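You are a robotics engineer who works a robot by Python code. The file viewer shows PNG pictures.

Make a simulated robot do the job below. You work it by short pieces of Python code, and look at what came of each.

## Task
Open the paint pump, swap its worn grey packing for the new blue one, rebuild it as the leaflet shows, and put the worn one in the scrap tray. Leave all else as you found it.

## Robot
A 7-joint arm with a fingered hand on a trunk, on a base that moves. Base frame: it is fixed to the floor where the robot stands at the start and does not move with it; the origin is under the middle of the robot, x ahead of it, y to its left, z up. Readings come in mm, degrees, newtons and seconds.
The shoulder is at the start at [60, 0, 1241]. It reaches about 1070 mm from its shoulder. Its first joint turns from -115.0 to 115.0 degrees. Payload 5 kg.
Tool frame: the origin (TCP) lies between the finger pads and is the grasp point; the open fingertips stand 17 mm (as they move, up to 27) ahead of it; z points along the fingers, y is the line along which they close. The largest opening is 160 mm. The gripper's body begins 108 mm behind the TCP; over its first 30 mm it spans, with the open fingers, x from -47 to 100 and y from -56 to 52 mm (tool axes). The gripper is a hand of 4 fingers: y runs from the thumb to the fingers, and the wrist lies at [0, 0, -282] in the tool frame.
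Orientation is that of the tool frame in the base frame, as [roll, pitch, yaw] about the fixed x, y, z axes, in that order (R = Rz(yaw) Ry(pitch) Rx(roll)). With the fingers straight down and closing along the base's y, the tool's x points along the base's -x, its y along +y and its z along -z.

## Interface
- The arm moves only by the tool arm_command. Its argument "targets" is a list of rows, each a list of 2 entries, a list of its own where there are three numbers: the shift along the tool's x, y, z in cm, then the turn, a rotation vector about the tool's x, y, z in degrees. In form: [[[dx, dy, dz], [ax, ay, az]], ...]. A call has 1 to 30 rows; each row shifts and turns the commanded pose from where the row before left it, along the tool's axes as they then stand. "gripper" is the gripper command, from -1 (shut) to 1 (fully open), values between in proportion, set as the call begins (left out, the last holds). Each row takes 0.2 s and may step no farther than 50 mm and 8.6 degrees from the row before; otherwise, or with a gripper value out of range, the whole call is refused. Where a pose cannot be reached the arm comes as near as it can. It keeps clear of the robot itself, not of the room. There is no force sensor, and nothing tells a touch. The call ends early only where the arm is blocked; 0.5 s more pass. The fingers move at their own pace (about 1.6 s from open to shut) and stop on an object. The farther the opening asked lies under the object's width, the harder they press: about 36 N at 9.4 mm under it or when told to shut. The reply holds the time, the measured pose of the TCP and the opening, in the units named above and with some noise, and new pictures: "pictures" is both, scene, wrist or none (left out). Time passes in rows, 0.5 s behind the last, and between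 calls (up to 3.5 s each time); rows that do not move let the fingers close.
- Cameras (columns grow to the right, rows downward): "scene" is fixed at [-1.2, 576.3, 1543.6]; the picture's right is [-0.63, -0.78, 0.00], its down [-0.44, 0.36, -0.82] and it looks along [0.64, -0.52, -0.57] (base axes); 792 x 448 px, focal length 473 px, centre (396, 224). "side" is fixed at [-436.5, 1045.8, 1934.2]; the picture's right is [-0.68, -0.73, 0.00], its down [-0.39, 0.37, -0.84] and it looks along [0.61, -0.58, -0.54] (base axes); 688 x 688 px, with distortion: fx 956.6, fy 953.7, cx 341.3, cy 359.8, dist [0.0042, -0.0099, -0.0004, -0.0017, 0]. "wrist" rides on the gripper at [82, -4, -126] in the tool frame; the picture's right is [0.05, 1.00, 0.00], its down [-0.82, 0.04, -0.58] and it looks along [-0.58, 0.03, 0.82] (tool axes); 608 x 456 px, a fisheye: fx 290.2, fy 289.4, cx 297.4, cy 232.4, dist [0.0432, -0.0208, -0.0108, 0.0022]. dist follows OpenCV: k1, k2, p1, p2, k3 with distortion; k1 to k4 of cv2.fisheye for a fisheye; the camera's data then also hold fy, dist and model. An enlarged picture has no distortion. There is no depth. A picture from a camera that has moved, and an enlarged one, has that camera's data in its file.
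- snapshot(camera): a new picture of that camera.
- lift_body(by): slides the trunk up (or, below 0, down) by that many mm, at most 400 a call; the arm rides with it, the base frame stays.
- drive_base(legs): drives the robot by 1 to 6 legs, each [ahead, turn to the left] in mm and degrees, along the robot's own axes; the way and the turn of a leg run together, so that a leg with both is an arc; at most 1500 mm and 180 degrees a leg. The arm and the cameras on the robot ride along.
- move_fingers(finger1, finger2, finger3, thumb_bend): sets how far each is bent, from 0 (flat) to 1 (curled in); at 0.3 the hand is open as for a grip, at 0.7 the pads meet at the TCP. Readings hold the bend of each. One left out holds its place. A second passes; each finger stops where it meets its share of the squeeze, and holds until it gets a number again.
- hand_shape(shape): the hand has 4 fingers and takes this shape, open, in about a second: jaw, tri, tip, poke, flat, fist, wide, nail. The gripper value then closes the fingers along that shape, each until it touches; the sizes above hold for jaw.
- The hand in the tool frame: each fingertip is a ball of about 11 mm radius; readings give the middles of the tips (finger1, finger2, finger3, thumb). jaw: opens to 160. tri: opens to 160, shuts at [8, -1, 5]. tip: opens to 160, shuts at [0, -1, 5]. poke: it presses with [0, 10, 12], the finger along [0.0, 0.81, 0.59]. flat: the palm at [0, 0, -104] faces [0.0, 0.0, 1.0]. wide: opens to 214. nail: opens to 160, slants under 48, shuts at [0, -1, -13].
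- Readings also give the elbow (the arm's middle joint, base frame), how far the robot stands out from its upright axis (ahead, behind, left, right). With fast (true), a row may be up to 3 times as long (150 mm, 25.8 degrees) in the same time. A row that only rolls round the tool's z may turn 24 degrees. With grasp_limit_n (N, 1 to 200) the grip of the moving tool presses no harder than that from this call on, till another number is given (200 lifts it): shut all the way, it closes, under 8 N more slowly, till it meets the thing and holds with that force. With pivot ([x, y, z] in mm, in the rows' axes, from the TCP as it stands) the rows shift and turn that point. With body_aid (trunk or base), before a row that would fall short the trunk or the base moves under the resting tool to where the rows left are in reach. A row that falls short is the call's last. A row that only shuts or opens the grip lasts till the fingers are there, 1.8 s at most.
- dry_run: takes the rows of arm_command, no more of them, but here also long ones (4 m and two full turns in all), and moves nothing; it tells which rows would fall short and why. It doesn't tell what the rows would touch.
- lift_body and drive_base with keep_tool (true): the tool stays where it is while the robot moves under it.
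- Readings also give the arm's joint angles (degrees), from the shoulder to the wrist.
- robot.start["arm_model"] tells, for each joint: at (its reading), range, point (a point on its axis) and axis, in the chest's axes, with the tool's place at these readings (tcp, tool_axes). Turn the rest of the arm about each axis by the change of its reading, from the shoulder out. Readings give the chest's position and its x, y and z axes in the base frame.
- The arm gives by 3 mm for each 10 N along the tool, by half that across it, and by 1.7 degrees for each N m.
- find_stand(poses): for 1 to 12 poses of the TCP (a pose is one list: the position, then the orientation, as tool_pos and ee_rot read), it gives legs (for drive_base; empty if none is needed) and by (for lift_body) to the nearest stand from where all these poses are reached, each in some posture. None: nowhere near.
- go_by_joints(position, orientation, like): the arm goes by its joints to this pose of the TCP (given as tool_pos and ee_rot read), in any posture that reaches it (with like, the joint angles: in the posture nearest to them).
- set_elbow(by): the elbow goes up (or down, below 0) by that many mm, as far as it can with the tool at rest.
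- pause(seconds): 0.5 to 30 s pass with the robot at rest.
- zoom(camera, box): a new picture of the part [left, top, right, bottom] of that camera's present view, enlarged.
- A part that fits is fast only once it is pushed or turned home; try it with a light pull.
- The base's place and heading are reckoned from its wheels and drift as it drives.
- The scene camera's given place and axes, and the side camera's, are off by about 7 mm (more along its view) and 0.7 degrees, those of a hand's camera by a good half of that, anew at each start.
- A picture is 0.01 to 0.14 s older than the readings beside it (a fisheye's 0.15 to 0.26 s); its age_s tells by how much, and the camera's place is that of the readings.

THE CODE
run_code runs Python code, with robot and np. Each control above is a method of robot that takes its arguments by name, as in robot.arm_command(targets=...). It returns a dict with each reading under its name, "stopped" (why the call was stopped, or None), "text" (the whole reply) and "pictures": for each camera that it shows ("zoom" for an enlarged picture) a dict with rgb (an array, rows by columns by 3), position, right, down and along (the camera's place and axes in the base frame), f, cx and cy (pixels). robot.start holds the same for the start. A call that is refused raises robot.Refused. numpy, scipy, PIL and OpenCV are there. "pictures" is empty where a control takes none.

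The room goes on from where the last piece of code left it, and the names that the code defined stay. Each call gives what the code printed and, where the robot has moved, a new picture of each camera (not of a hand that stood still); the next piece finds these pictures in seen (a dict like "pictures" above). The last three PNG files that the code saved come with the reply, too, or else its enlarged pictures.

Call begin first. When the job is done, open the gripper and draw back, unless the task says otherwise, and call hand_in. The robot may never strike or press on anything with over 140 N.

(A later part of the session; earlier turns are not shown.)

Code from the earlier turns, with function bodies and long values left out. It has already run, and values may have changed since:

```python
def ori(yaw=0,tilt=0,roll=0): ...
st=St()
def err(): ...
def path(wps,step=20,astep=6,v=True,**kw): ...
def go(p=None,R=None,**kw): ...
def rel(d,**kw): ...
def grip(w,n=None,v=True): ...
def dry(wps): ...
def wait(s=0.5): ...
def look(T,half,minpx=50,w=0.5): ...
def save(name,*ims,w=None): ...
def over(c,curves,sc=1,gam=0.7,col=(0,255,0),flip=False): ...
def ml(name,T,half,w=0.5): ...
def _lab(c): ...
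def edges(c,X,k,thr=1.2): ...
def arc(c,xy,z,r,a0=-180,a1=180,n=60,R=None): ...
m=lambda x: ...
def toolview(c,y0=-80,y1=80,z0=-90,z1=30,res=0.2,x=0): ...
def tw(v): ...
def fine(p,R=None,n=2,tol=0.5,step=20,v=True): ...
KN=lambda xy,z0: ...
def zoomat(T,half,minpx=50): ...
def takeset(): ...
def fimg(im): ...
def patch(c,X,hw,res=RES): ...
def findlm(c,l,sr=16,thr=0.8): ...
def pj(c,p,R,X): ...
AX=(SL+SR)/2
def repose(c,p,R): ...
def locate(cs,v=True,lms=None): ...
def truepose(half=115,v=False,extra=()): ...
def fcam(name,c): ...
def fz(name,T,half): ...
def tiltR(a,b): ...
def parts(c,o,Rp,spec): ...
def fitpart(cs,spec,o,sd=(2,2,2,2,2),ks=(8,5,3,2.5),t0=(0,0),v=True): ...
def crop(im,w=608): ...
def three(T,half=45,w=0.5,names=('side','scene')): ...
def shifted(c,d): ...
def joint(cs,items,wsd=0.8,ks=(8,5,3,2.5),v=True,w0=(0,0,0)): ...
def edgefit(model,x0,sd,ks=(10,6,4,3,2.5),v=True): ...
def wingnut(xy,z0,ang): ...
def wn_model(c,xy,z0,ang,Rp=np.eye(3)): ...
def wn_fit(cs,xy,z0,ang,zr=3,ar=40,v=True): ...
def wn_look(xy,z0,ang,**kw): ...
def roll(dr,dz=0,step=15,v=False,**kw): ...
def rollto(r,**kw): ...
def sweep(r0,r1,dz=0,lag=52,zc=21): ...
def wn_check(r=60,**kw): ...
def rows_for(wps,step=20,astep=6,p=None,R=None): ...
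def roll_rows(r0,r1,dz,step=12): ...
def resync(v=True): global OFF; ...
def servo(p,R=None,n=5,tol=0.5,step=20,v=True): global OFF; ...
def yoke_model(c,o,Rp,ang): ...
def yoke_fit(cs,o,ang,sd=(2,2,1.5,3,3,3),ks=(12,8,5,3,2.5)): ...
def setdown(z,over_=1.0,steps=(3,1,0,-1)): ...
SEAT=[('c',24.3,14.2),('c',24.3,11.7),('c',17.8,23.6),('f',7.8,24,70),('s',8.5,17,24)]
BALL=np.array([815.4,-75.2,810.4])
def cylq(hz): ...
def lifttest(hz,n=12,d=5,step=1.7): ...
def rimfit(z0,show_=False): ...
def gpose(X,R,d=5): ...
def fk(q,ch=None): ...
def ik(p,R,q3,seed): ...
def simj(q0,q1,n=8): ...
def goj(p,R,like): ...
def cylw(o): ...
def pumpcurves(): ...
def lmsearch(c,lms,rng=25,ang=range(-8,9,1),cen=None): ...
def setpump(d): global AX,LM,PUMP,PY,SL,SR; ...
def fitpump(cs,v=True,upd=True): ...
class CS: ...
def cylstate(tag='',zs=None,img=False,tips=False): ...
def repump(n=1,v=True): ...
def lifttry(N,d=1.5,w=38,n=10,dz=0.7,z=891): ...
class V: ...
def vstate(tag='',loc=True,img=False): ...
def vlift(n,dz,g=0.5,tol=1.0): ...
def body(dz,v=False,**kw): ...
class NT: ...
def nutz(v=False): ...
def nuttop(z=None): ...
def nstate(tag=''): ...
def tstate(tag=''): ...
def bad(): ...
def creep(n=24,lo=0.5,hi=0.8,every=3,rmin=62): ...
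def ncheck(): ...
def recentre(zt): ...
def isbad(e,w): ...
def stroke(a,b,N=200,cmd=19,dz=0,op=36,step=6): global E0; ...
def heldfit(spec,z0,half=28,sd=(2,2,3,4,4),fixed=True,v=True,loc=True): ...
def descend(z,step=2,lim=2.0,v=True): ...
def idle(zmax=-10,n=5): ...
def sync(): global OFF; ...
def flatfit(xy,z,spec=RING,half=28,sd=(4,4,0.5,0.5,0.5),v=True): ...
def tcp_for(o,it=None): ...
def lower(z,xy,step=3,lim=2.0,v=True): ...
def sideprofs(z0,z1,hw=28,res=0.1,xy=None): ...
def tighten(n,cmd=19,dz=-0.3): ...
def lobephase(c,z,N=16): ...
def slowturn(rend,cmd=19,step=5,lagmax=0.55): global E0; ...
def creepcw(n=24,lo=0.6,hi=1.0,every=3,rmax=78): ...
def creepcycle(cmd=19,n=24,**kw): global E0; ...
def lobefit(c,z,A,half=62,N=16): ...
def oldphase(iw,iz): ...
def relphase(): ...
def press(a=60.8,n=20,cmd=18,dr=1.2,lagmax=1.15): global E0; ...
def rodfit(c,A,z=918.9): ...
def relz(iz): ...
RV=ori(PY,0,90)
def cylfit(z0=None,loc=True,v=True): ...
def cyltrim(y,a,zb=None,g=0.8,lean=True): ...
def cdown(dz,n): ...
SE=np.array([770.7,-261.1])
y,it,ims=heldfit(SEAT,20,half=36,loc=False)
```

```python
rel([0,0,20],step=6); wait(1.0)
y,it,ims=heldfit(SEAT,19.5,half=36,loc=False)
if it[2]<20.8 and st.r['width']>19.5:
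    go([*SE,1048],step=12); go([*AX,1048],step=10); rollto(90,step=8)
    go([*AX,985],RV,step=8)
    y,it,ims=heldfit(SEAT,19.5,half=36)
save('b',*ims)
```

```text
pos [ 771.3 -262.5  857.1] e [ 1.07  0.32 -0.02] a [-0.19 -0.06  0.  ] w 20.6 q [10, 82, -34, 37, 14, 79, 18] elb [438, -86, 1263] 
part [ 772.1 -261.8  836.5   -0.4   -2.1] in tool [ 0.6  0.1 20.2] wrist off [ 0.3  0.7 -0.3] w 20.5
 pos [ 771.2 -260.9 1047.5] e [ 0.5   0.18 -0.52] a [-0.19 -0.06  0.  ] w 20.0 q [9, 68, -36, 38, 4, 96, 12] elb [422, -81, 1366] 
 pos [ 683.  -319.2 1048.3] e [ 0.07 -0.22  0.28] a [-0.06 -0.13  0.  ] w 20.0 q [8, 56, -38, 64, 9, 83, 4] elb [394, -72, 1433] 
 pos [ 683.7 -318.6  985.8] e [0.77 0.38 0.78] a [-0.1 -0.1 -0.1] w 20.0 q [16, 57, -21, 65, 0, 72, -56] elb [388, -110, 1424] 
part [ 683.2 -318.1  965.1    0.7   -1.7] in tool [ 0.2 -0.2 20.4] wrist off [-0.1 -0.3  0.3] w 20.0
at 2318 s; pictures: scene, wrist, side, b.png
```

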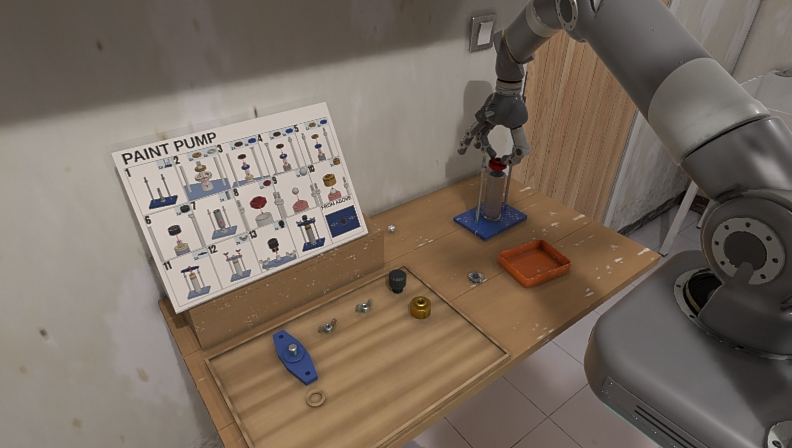

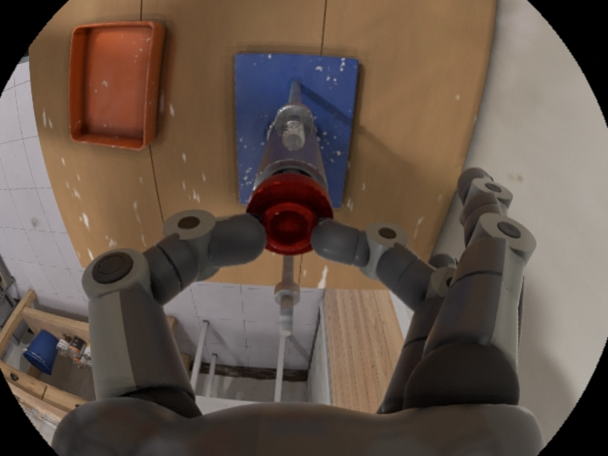

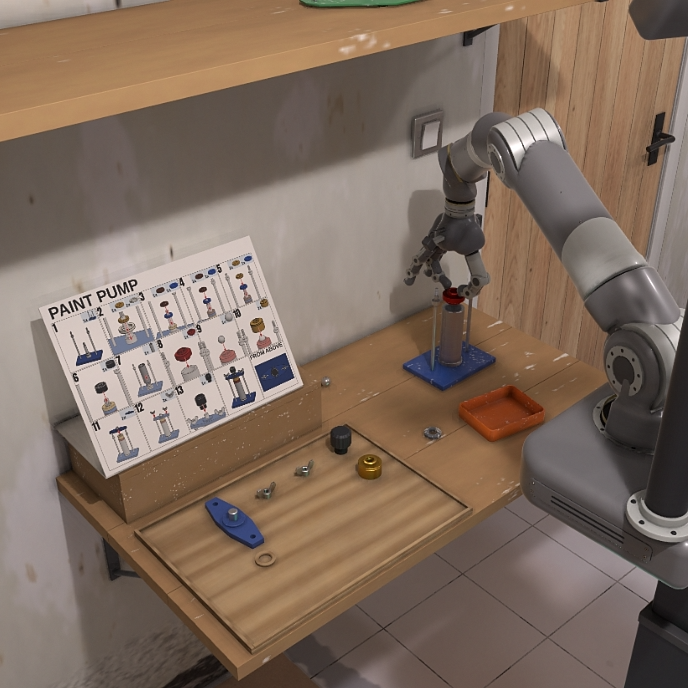

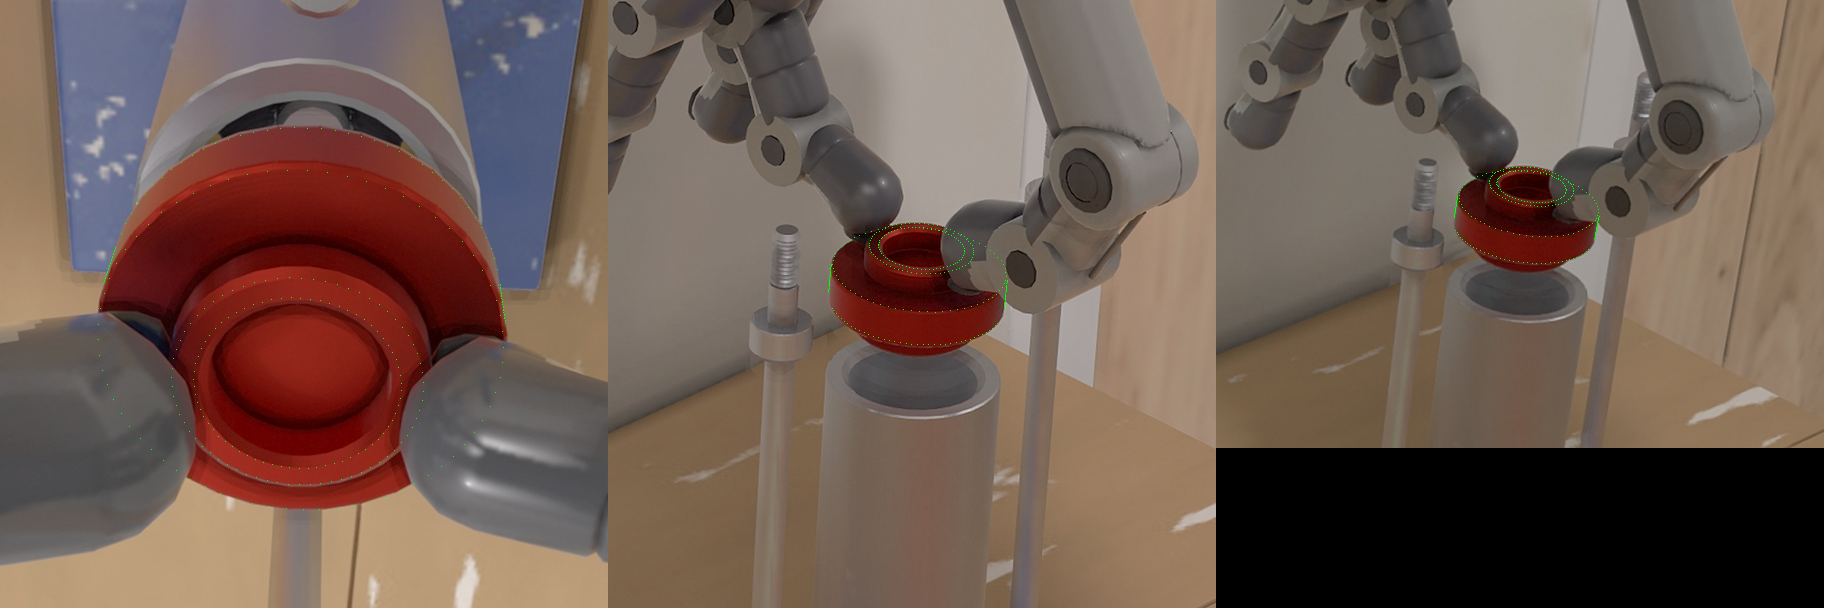

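```python
IT=np.array([0.3,-0.2,20.4]); CX=AX+[0.1,-0.3]; T=tcp_for([*CX,0])
q,Q,cs=servo([*T[:2],974],step=5,tol=0.4)
ok=lower(963.2,T,step=2.5,lim=1.6)
y,it,ims=heldfit(SEAT,20.4,half=36); save('a',*ims)
save('b',*sideprofs(925,985,hw=35))
```

```text
servo err [-0.04  0.4   0.21] OFF [-0.    0.4   0.19] it 1
down [  0.1   0.3 971.8] [ 0.2 -0.1  0.1] [-0.1 -0.1 -0.1] 20.6
down [  0.3   0.2 969.7] [ 0.3 -0.3  0.5] [-0.1 -0.1 -0.1] 20.6
down [ -0.2   0.8 966.6] [-0.1  0.4 -0.1] [-0.1 -0.1 -0.1] 20.6
down [  0.7  -0.  964.2] [ 0.7 -0.   0. ] [-0.1 -0.1 -0.1] 20.6
down [  0.4   0.1 963.5] [0.7 0.1 0.3] [-0.1 -0.1 -0.1] 20.6
part [ 683.2 -319.8  943.5   -1.6   -1.5] in tool [-0.1 -0.3 20. ] wrist off [-0.2 -0.2  0. ] w 20.6
at 2327 s; pictures: scene, wrist, side, a.png, b.png
```

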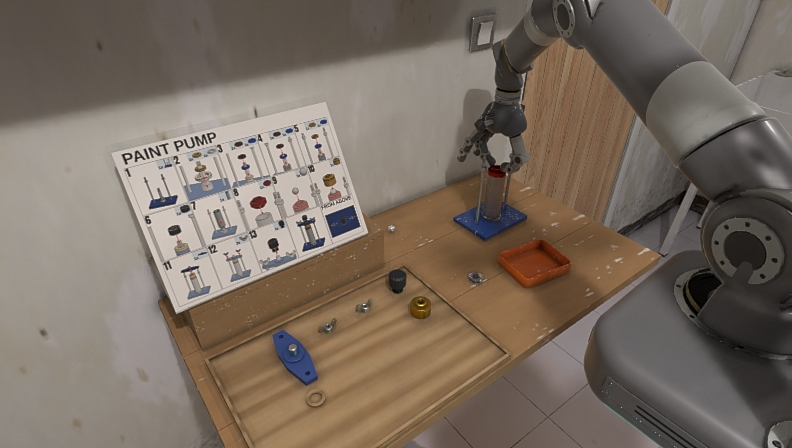

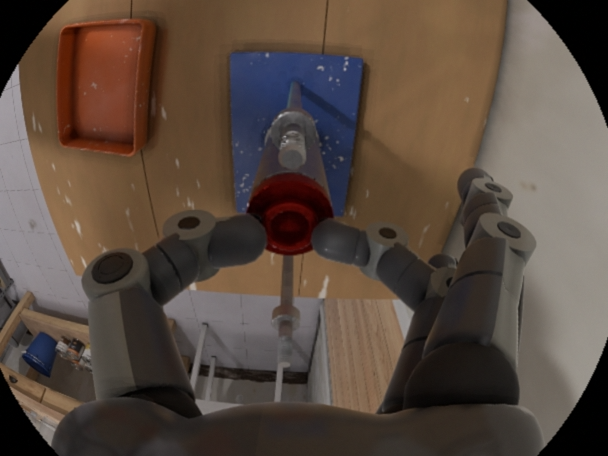

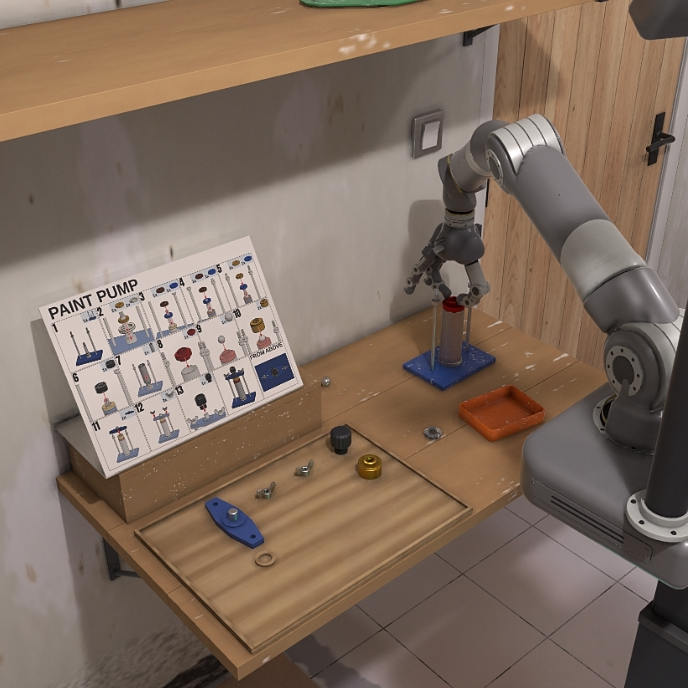

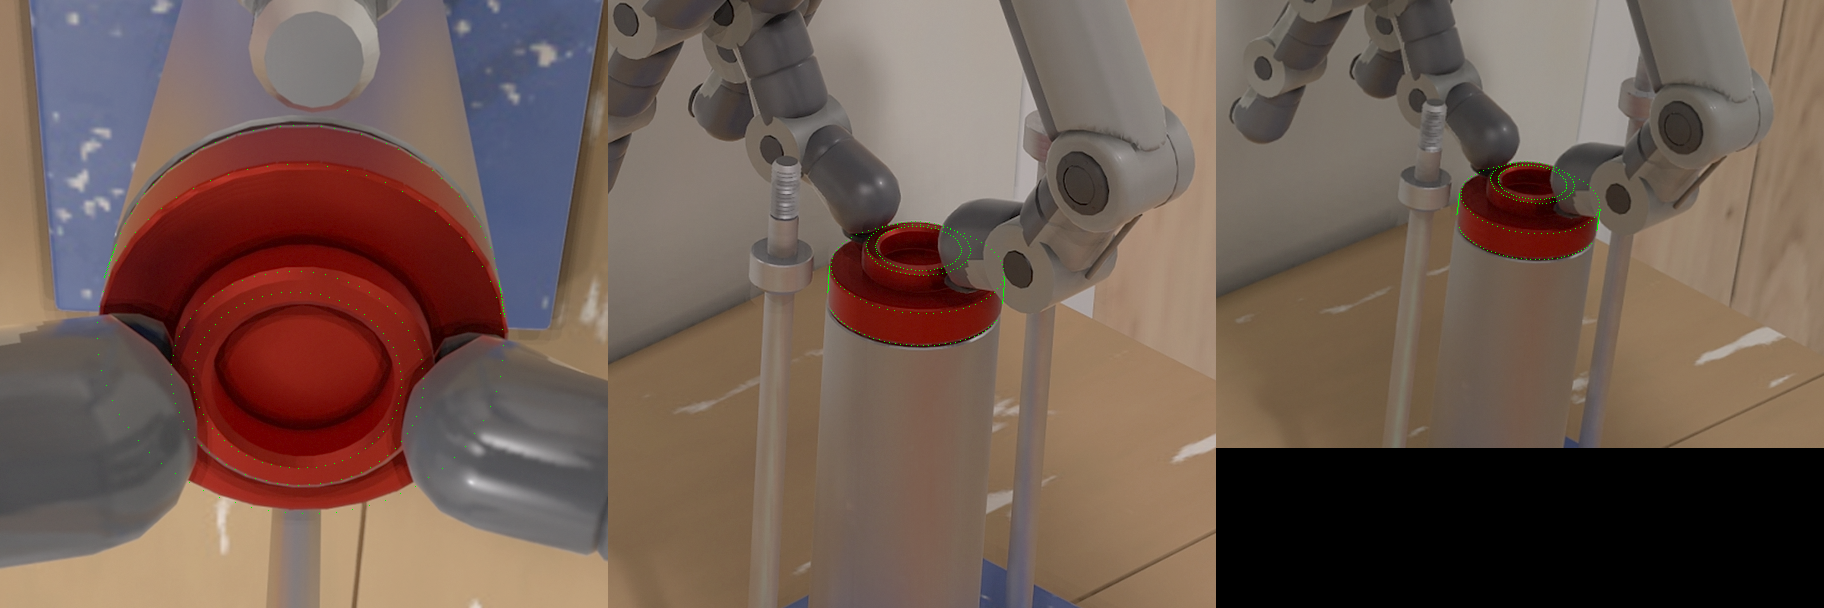

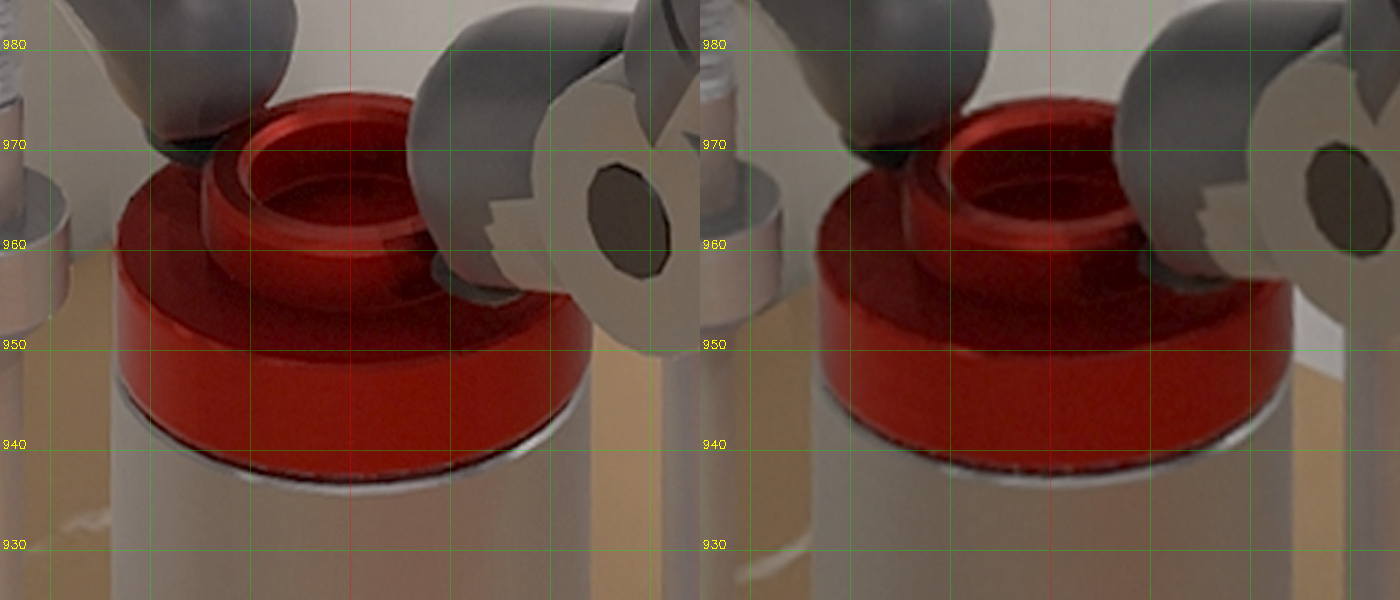

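```python
rel([0,0,-1.2],v=False); wait(0.5); grip(34,5); wait(0.5)
go(st.p+[0,0,25],step=6); go([*AX,1050],step=12)
q,Q,cs=truepose(extra=[((*AX,960),36)])
cs=[cs[1],fz('side',np.r_[AX,955],40),fz('scene',np.r_[AX,955],40)]
w0,ys,ims=joint(cs,[(SEAT,np.r_[AX,942.8],(2,2,1.5,2,2))],wsd=0.3,ks=(12,8,5,3),v=False); print(np.round(ys[0]-[*AX,0,0,0],2)); save('a',*ims)
print([j['range'] for j in robot.start['arm_model']['joints']] if 'joints' in robot.start['arm_model'] else robot.start['arm_model'].keys())
BL=np.array([815.4,-75.2]); print(BALL)
dry([([690,-170,1050],ori(0,0,165)),([720,-130,980],ori(0,0,240)),([*BL,900],None),([*BL,800],None)])
```

```text
grip 34 -> 33.2 [[0.1, 27.5, -11.1], [1.1, -29.9, -13.8]] [-0.69  1.28  0.48]
 pos [ 684.2 -321.2  987.9] e [ 1.31 -0.82  1.28] a [-0.1 -0.1 -0.1] w 33.7 q [16, 57, -21, 65, 0, 72, -56] elb [387, -111, 1424] 
 pos [ 683.4 -318.1 1049.3] e [ 0.47  0.88 -0.72] a [-0.1 -0.2 -0.1] w 33.7 q [16, 52, -21, 64, -4, 79, -58] elb [375, -104, 1454] 
[ -0.22  -0.28 943.07   0.5   -1.38]
dict_keys(['at', 'range', 'point', 'axis', 'slides', 'tcp', 'tool_axes'])
[815.4 -75.2 810.4]
every row is in reach
fingertips at the last pose, as now bent (base frame): [[723.0, -163.0, 815.0], [791.0, -89.0, 811.0], [692.0, -111.0, 815.0], [841.0, -60.0, 814.0]]
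at 2333 s; pictures: scene, wrist, side, a.png
```

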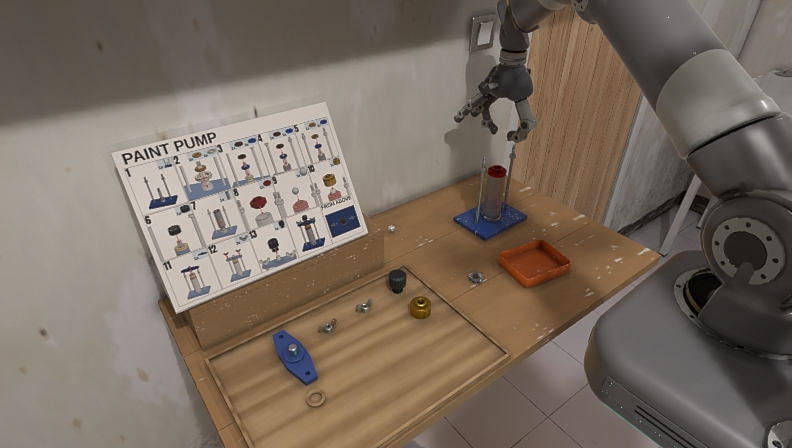

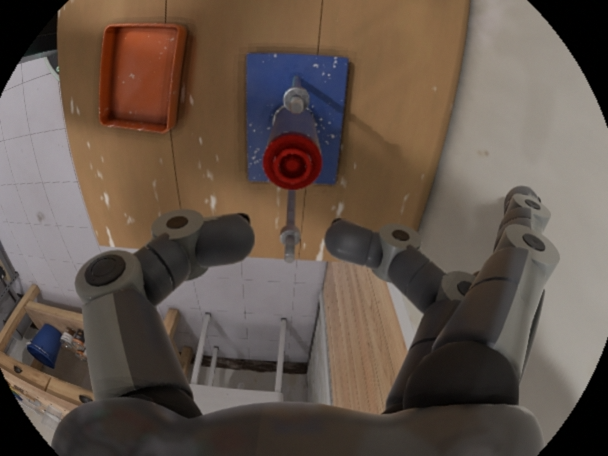

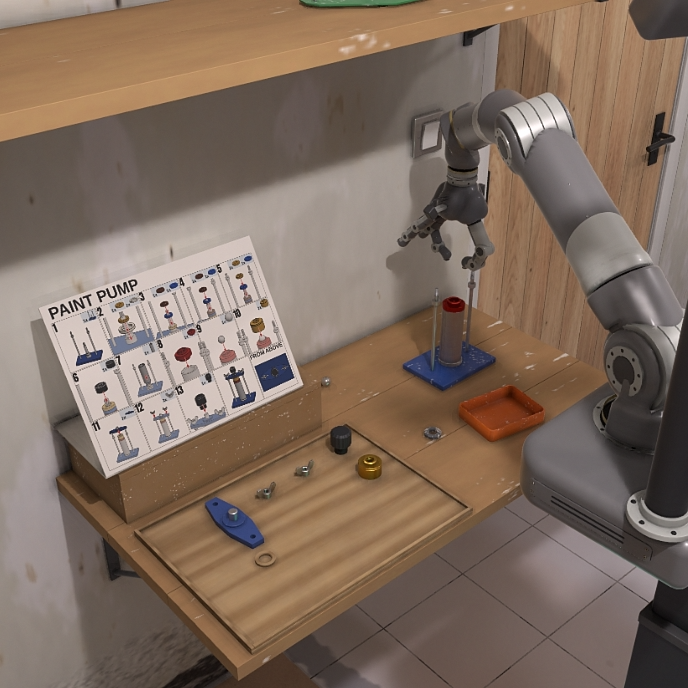

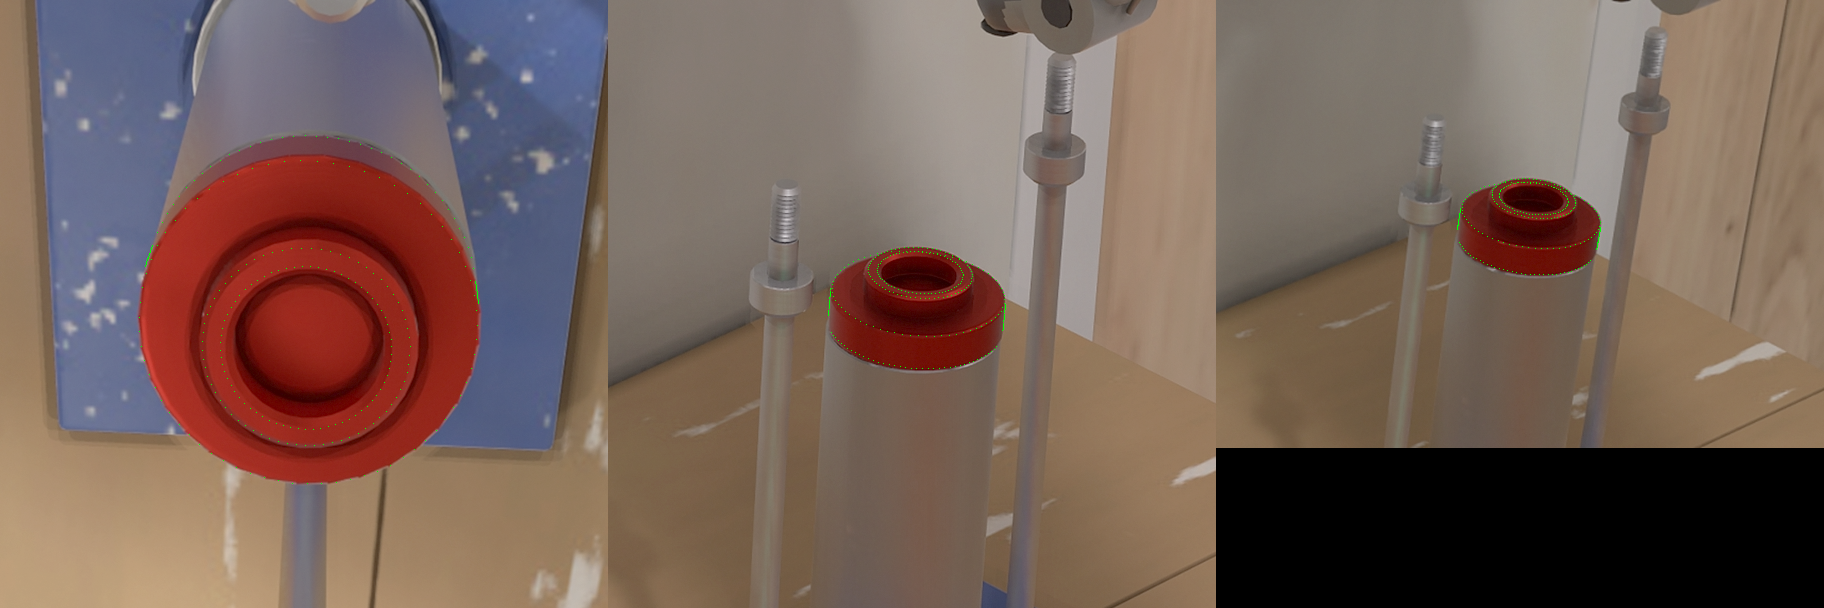

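```python
pb=sideprofs(925,985,hw=35)
path([([690,-200,1055],ori(0,0,165)),([720,-120,1055],ori(0,0,240))],step=15); st.roll=240
grip(32,5)
path([([760,-90,950],None),([*BL,880],None)],step=15)
def ballfit(X,fixed=True,v=True):
    cs=[look(X,22,minpx=38)]+([fz('side',X,30),fz('scene',X,30)] if fixed else [])
    def sil(c,o,r=10.0):
        d=o-c['position']; D=np.linalg.norm(d); d=d/D; u=np.cross(d,[0,0,1.]); u/=np.linalg.norm(u); w=np.cross(d,u); a=np.linspace(0,2*np.pi,70)
        return o-d*r*r/D+r*np.sqrt(1-(r/D)**2)*(np.cos(a)[:,None]*u+np.sin(a)[:,None]*w)
    def m(x):
        cc=[shifted(cs[0],x[3:])]+cs[1:]; return [(c,sil(c,x[:3])) for c in cc]
    x=edgefit(m,np.r_[X,0,0,0],[3,3,1.0,1,1,1],ks=(24,16,10,6,4),v=False)
    it=cs[0]['tR'].T@(x[:3]-cs[0]['tp']-x[3:])
    if v: print('ball',np.round(x[:3],1),'in tool',np.round(it,1),'off',np.round(x[3:],1),'w',st.r['width'])
    return x[:3],it,[crop(over(c,[X_])) for c,X_ in m(x)]
y,it,ims=ballfit(np.r_[BL,810.4]); save('a',*ims); save('b',*pb)
```

```text
pos [ 719.8 -120.6 1054.1] e [-0.23 -0.6  -0.92] a [-0.09 -0.05 -0.1 ] w 33.7 q [-20, 60, -58, 72, 24, 88, 87] elb [395, 87, 1421] 
grip 32 -> 33.7 [[-0.5, 27.1, -12.1], [0.2, -28.9, -14.4]] [-0.33 -0.6  -1.02]
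 pos [815.  -75.1 880.1] e [-0.41  0.11  0.08] a [0.04 0.14 0.  ] w 33.7 q [-10, 85, -54, 38, 32, 87, 103] elb [449, 34, 1253] 
ball [814.5 -74.5 810.7] in tool [-0.5  0.5 70.5] off [ 0.6 -0.4  0.5] w 33.7
at 2343 s; pictures: scene, wrist, side, a.png, b.png
```

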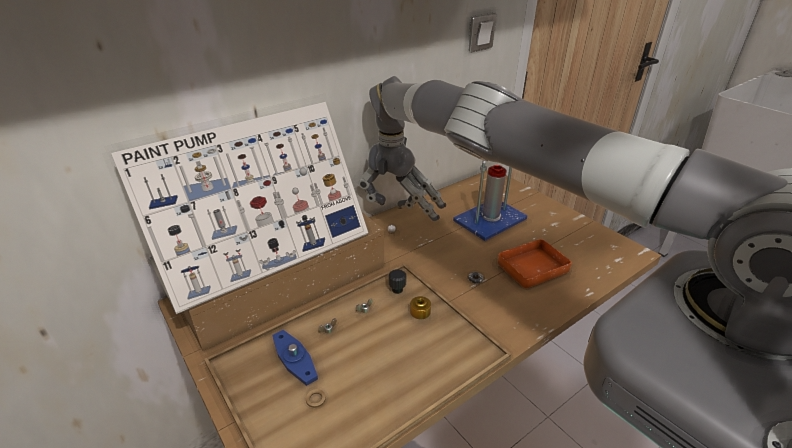

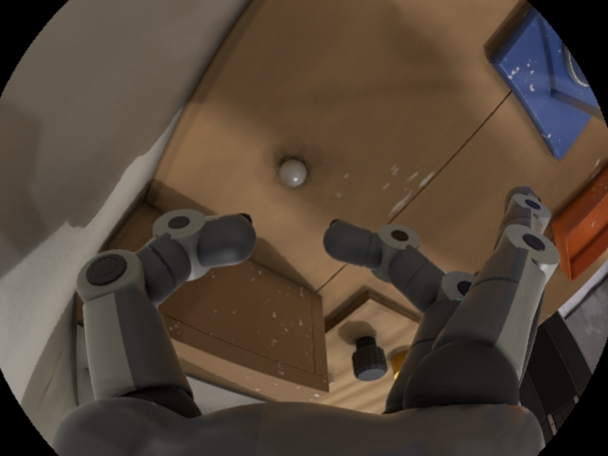

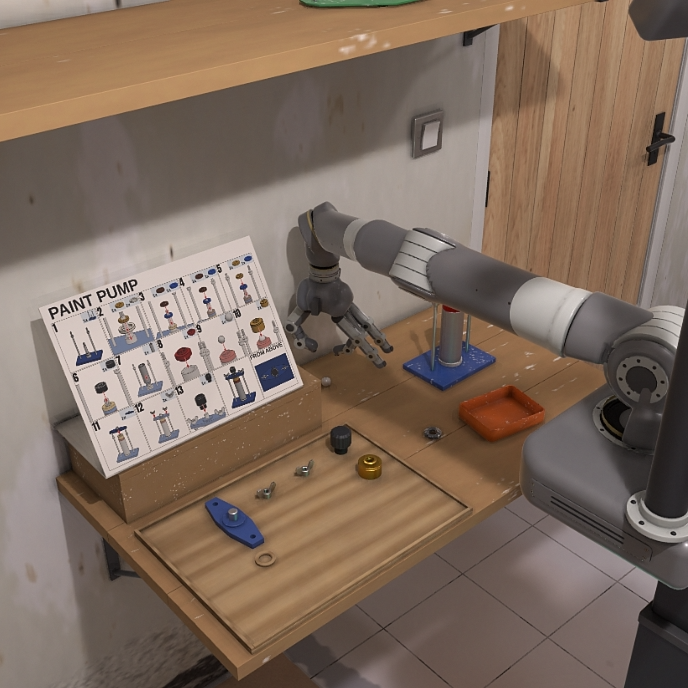

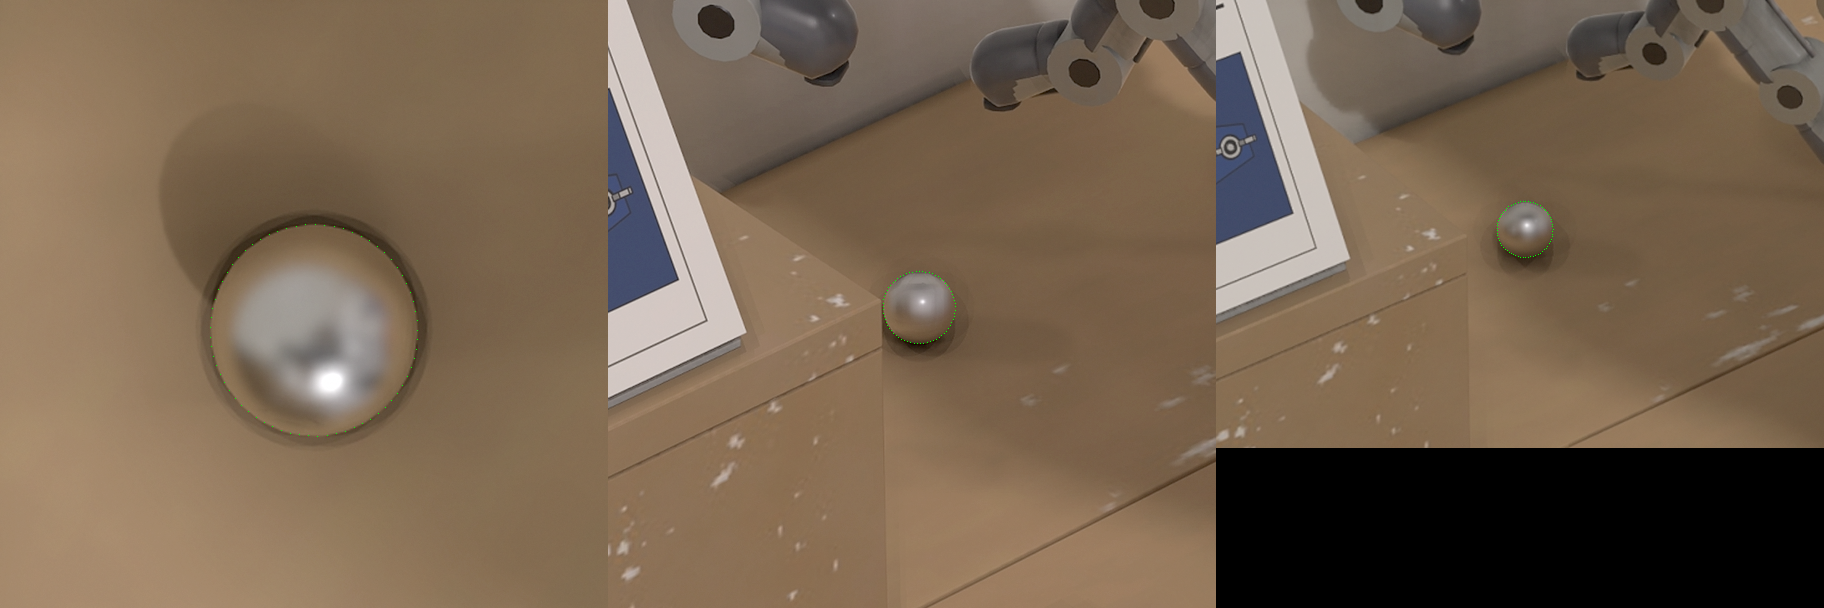

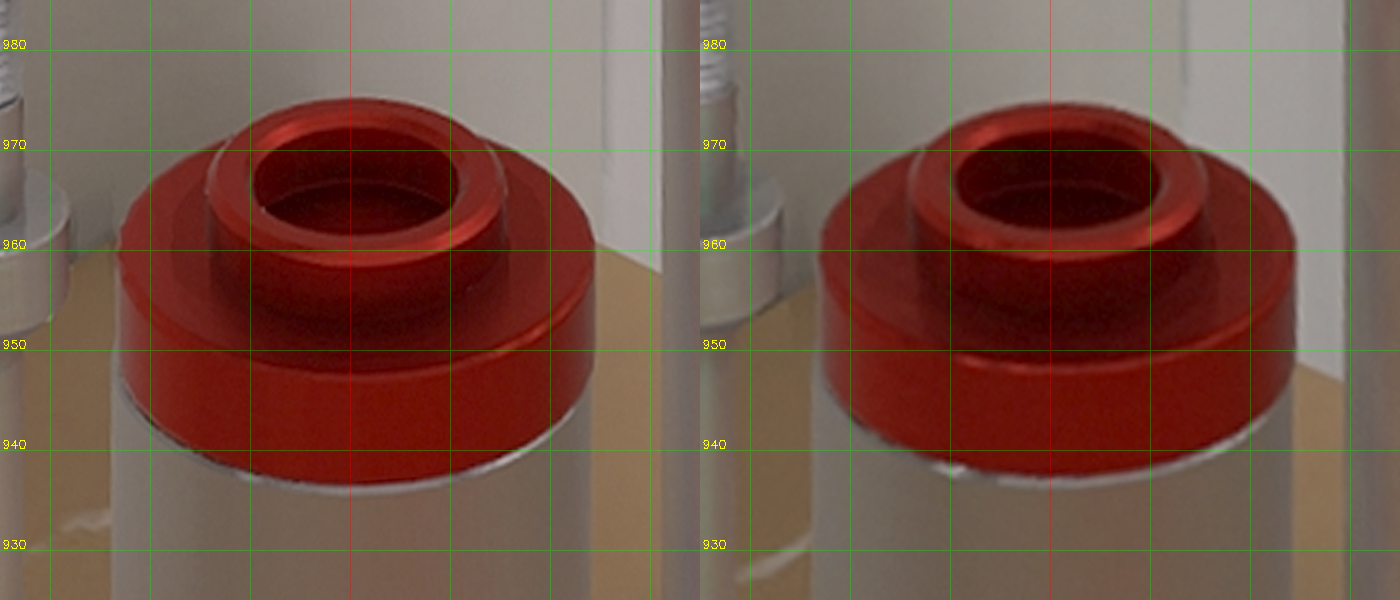

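```python
rel(st.R@[it[0]*0.8,(it[1]+1.0)*0.8,it[2]-12],step=10)
y,it,ims=ballfit(y)
rel(st.R@[it[0]*0.8,(it[1]+1.0)*0.8,it[2]+7],step=5)
y,it,ims=ballfit(y)
rel(st.R@[it[0]*0.7,(it[1]+1.0)*0.7,it[2]+10.3],step=1.5)
y,it,ims=ballfit(y); print(st.r['fingertips']); save('a',*ims)
```

```text
pos [813.9 -74.4 822.4] e [-0.27  1.07  0.88] a [0.17 0.1  0.  ] w 33.7 q [-8, 90, -52, 33, 33, 83, 106] elb [450, 23, 1218] 
ball [814.6 -74.6 810.5] in tool [ 0.5 -0.2 12.1] off [0.3 0.1 0.4] w 33.7
 pos [814.8 -75.7 801.5] e [ 1.03  0.46 -0.92] a [0.12 0.19 0.  ] w 33.7 q [-6, 93, -52, 29, 34, 83, 108] elb [446, 10, 1197] 
ball [814.9 -74.9 810.2] in tool [-0.8 -0.6 -7.6] off [-0.1 -0.3  0.6] w 33.7
 pos [813.3 -75.2 799.6] e [ 0.09  0.59 -0.12] a [0.17 0.1  0.  ] w 33.7 q [-6, 93, -52, 29, 34, 82, 108] elb [446, 9, 1197] 
ball [814.5 -74.5 810.5] in tool [ -0.7  -1.3 -10.4] off [ 0.3 -0.6  0.5] w 33.7
[[30.1, 124.7, -15.4], [-0.5, 27.1, -12.1], [-29.1, 125.4, -15.7], [0.2, -28.9, -14.4]]
at 2348 s; pictures: scene, wrist, side, a.png
```

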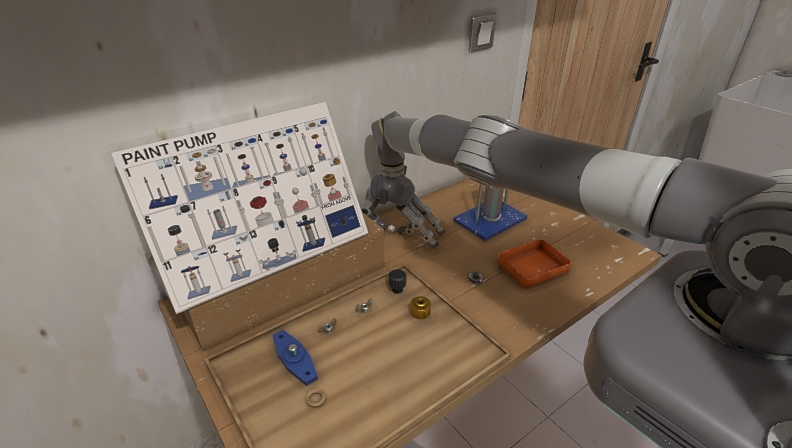

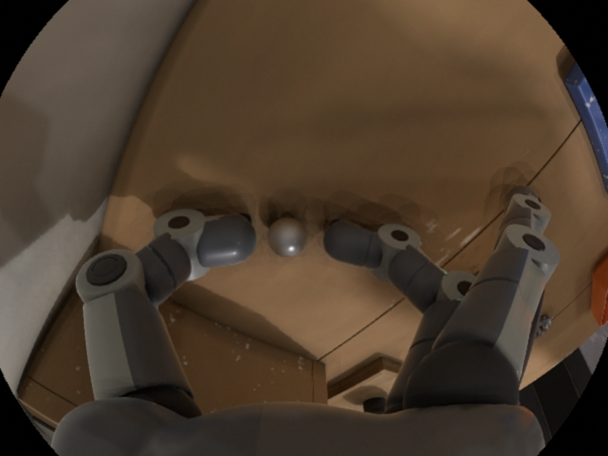

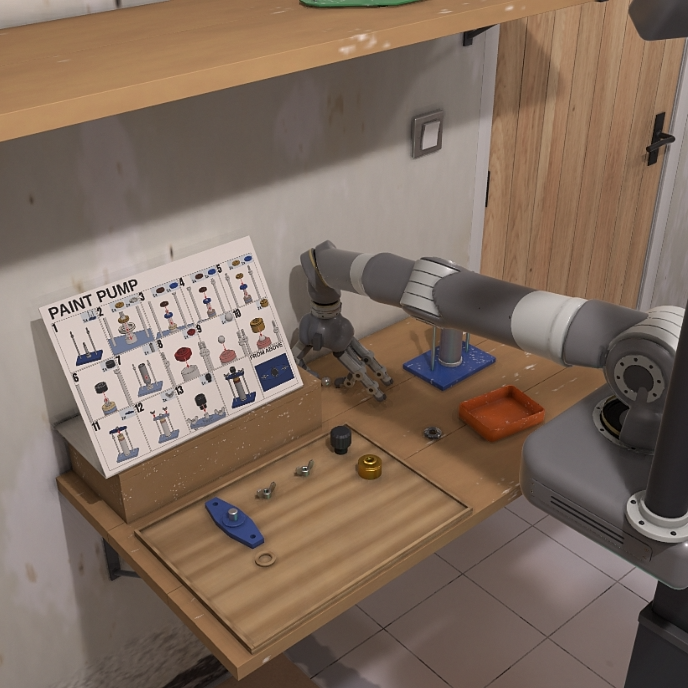

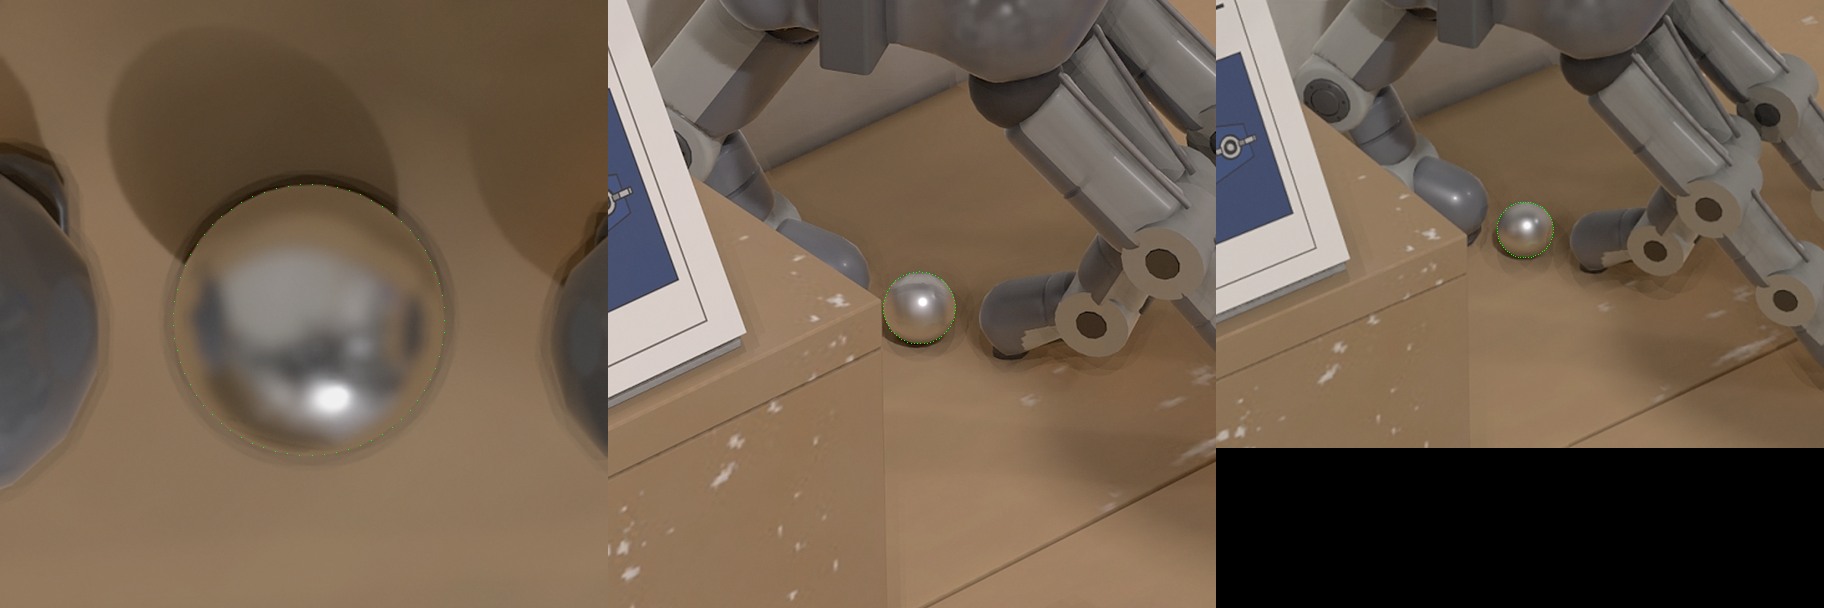

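```python
rel(st.R@[-0.6,0,0.2],v=False)
grip(24,5); y,it,ims=ballfit(y)
if abs(it[0])>0.5: rel(st.R@[it[0]*0.8,0,0],v=False); y,it,ims=ballfit(y)
grip(8,5); wait(0.5); print(st.r['width'],st.r['fingertips'])
rel([0,0,12],step=4); y,it,ims=ballfit(tw(it)); print(st.r['fingertips'])
wait(1.0); y,it,ims=ballfit(y); save('a',*ims)
```

```text
grip 24 -> 22.9 [[-0.2, 22.3, -11.3], [0.3, -25.0, -13.6]] [-1.81  0.07 -1.02]
ball [814.5 -74.6 810.6] in tool [ -0.2  -1.7 -10.1] off [ 0.3  0.4 -0. ] w 23.6
grip 8 -> 16.5 [[-0.3, 17.8, -11.7], [0.3, -21.2, -14.5]] [-1.11 -0.43  0.68]
16.1 [[30.5, 110.6, -5.6], [-0.3, 17.8, -11.7], [-29.3, 112.0, -4.5], [0.5, -20.9, -13.9]]
 pos [812.5 -75.  810.4] e [-0.41  0.27 -1.12] a [-0.1   0.17 -0.1 ] w 16.1 q [-7, 92, -52, 32, 33, 83, 107] elb [449, 20, 1210] 
ball [814.2 -75.  821.6] in tool [  0.4  -0.9 -10.9] off [ 0.7 -0.1 -0. ] w 16.1
[[29.2, 101.5, 2.2], [-0.3, 17.8, -11.7], [-29.8, 101.1, 2.4], [0.5, -20.9, -13.9]]
ball [814.  -74.8 821.8] in tool [  0.4  -0.9 -11. ] off [0.5 0.  0.2] w 16.1
at 2355 s; pictures: scene, wrist, side, a.png
```

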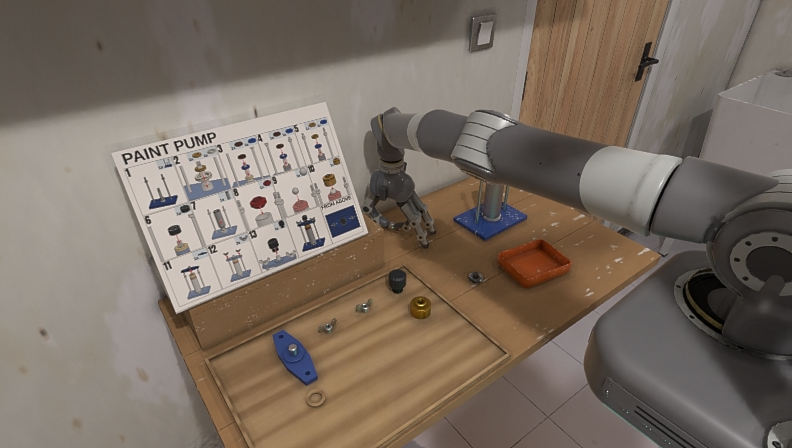

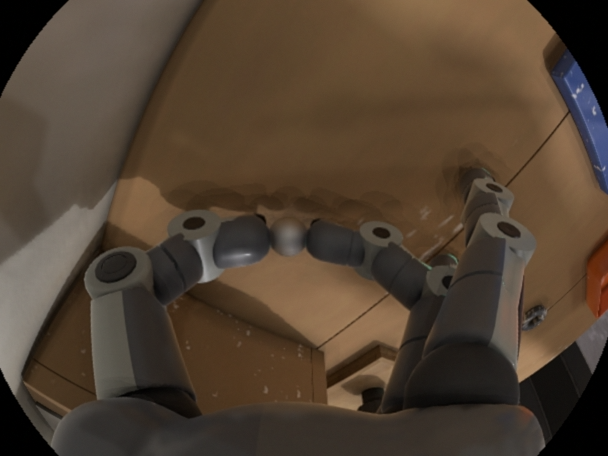

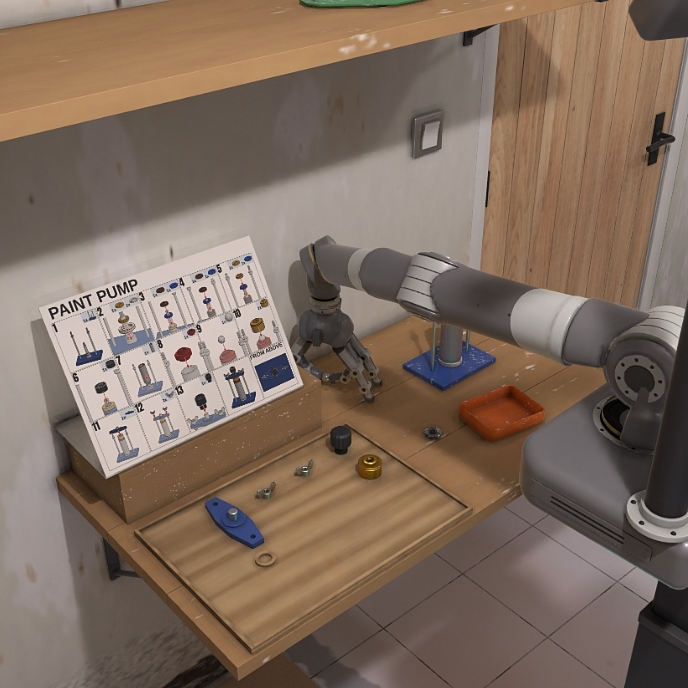

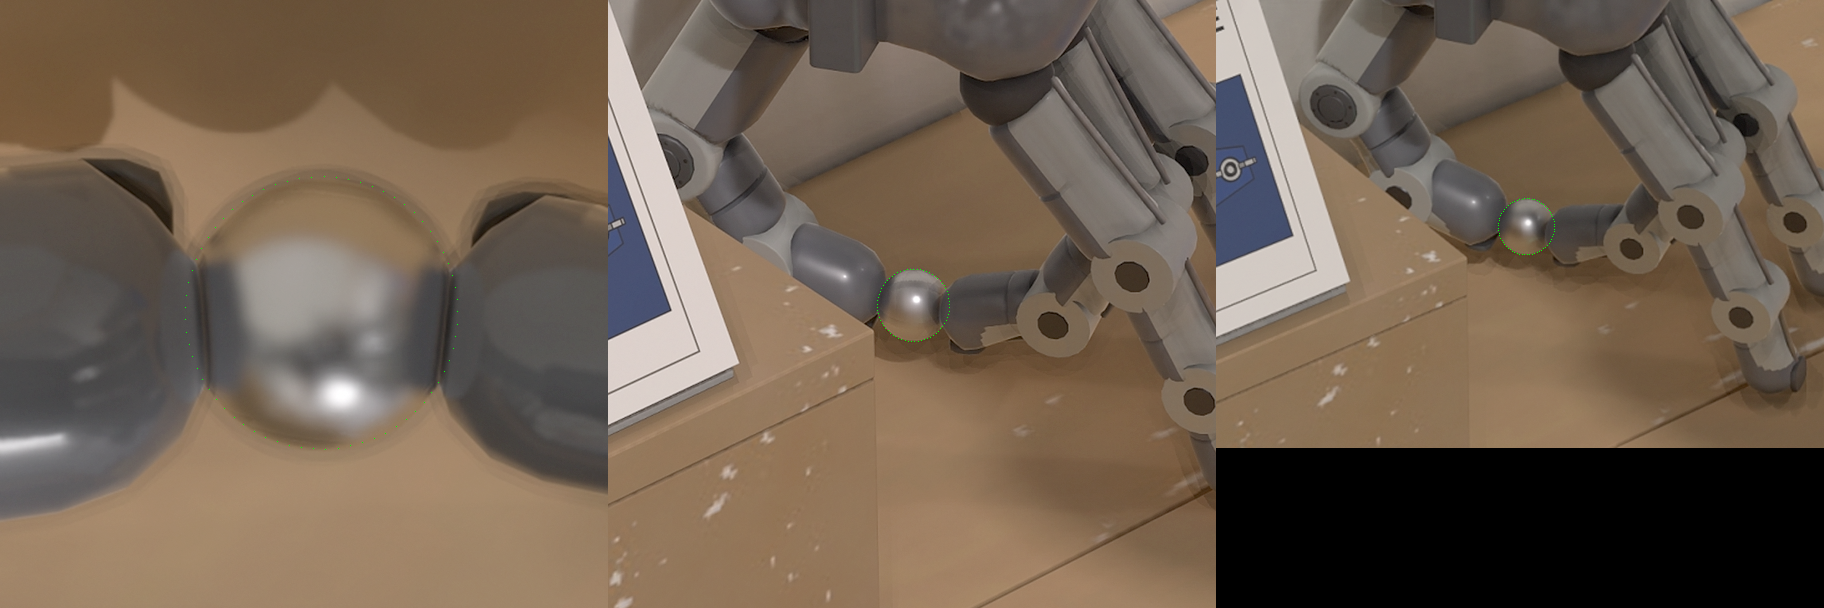

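```python
go([805,-78,870],step=10,v=False); path([([760,-90,950],None),([720,-120,1055],None)],step=15)
y,it,ims=ballfit(tw((0.4,-0.9,-11)),fixed=False)
path([([690,-200,1055],ori(0,0,165)),([*AX,1055],RV)],step=12); st.roll=90
go([*AX,980],step=10)
IT=it.copy(); SX=AX+[-0.1,-0.4]
q,Q,cs=servo(tcp_for([*SX,987]),step=5,tol=0.4)
y,it,ims=ballfit(np.r_[SX,987]); save('a',*ims); print(y[:2]-AX)
save('b',*sideprofs(945,1005,hw=35))
```

```text
pos [ 721.6 -118.4 1055.9] e [1.57 1.6  0.88] a [ 0. -0.  0.] w 16.1 q [-20, 60, -59, 72, 24, 88, 87] elb [396, 88, 1422] 
ball [ 722.3 -118.  1066.8] in tool [  0.   -0.9 -10.7] off [ 0.  -0.   0.1] w 16.1
 pos [ 682.5 -317.9 1054.5] e [-0.44  1.03 -0.52] a [-0.  -0.1  0. ] w 15.7 q [16, 52, -21, 64, -5, 79, -58] elb [368, -105, 1452] 
 pos [ 682.3 -317.5  979.8] e [-0.64  1.43 -0.22] a [-0.  -0.1 -0.3] w 15.4 q [16, 57, -20, 65, 0, 71, -56] elb [387, -111, 1423] 
servo err [ 0.1  -0.01  0.24] OFF [0.38 0.95 0.55] it 1
ball [ 683.5 -320.2  986.5] in tool [  0.1  -0.8 -10.3] off [-0.2  0.2  0.4] w 15.4
[ 0.52 -1.2 ]
at 2371 s; pictures: scene, wrist, side, a.png, b.png
```

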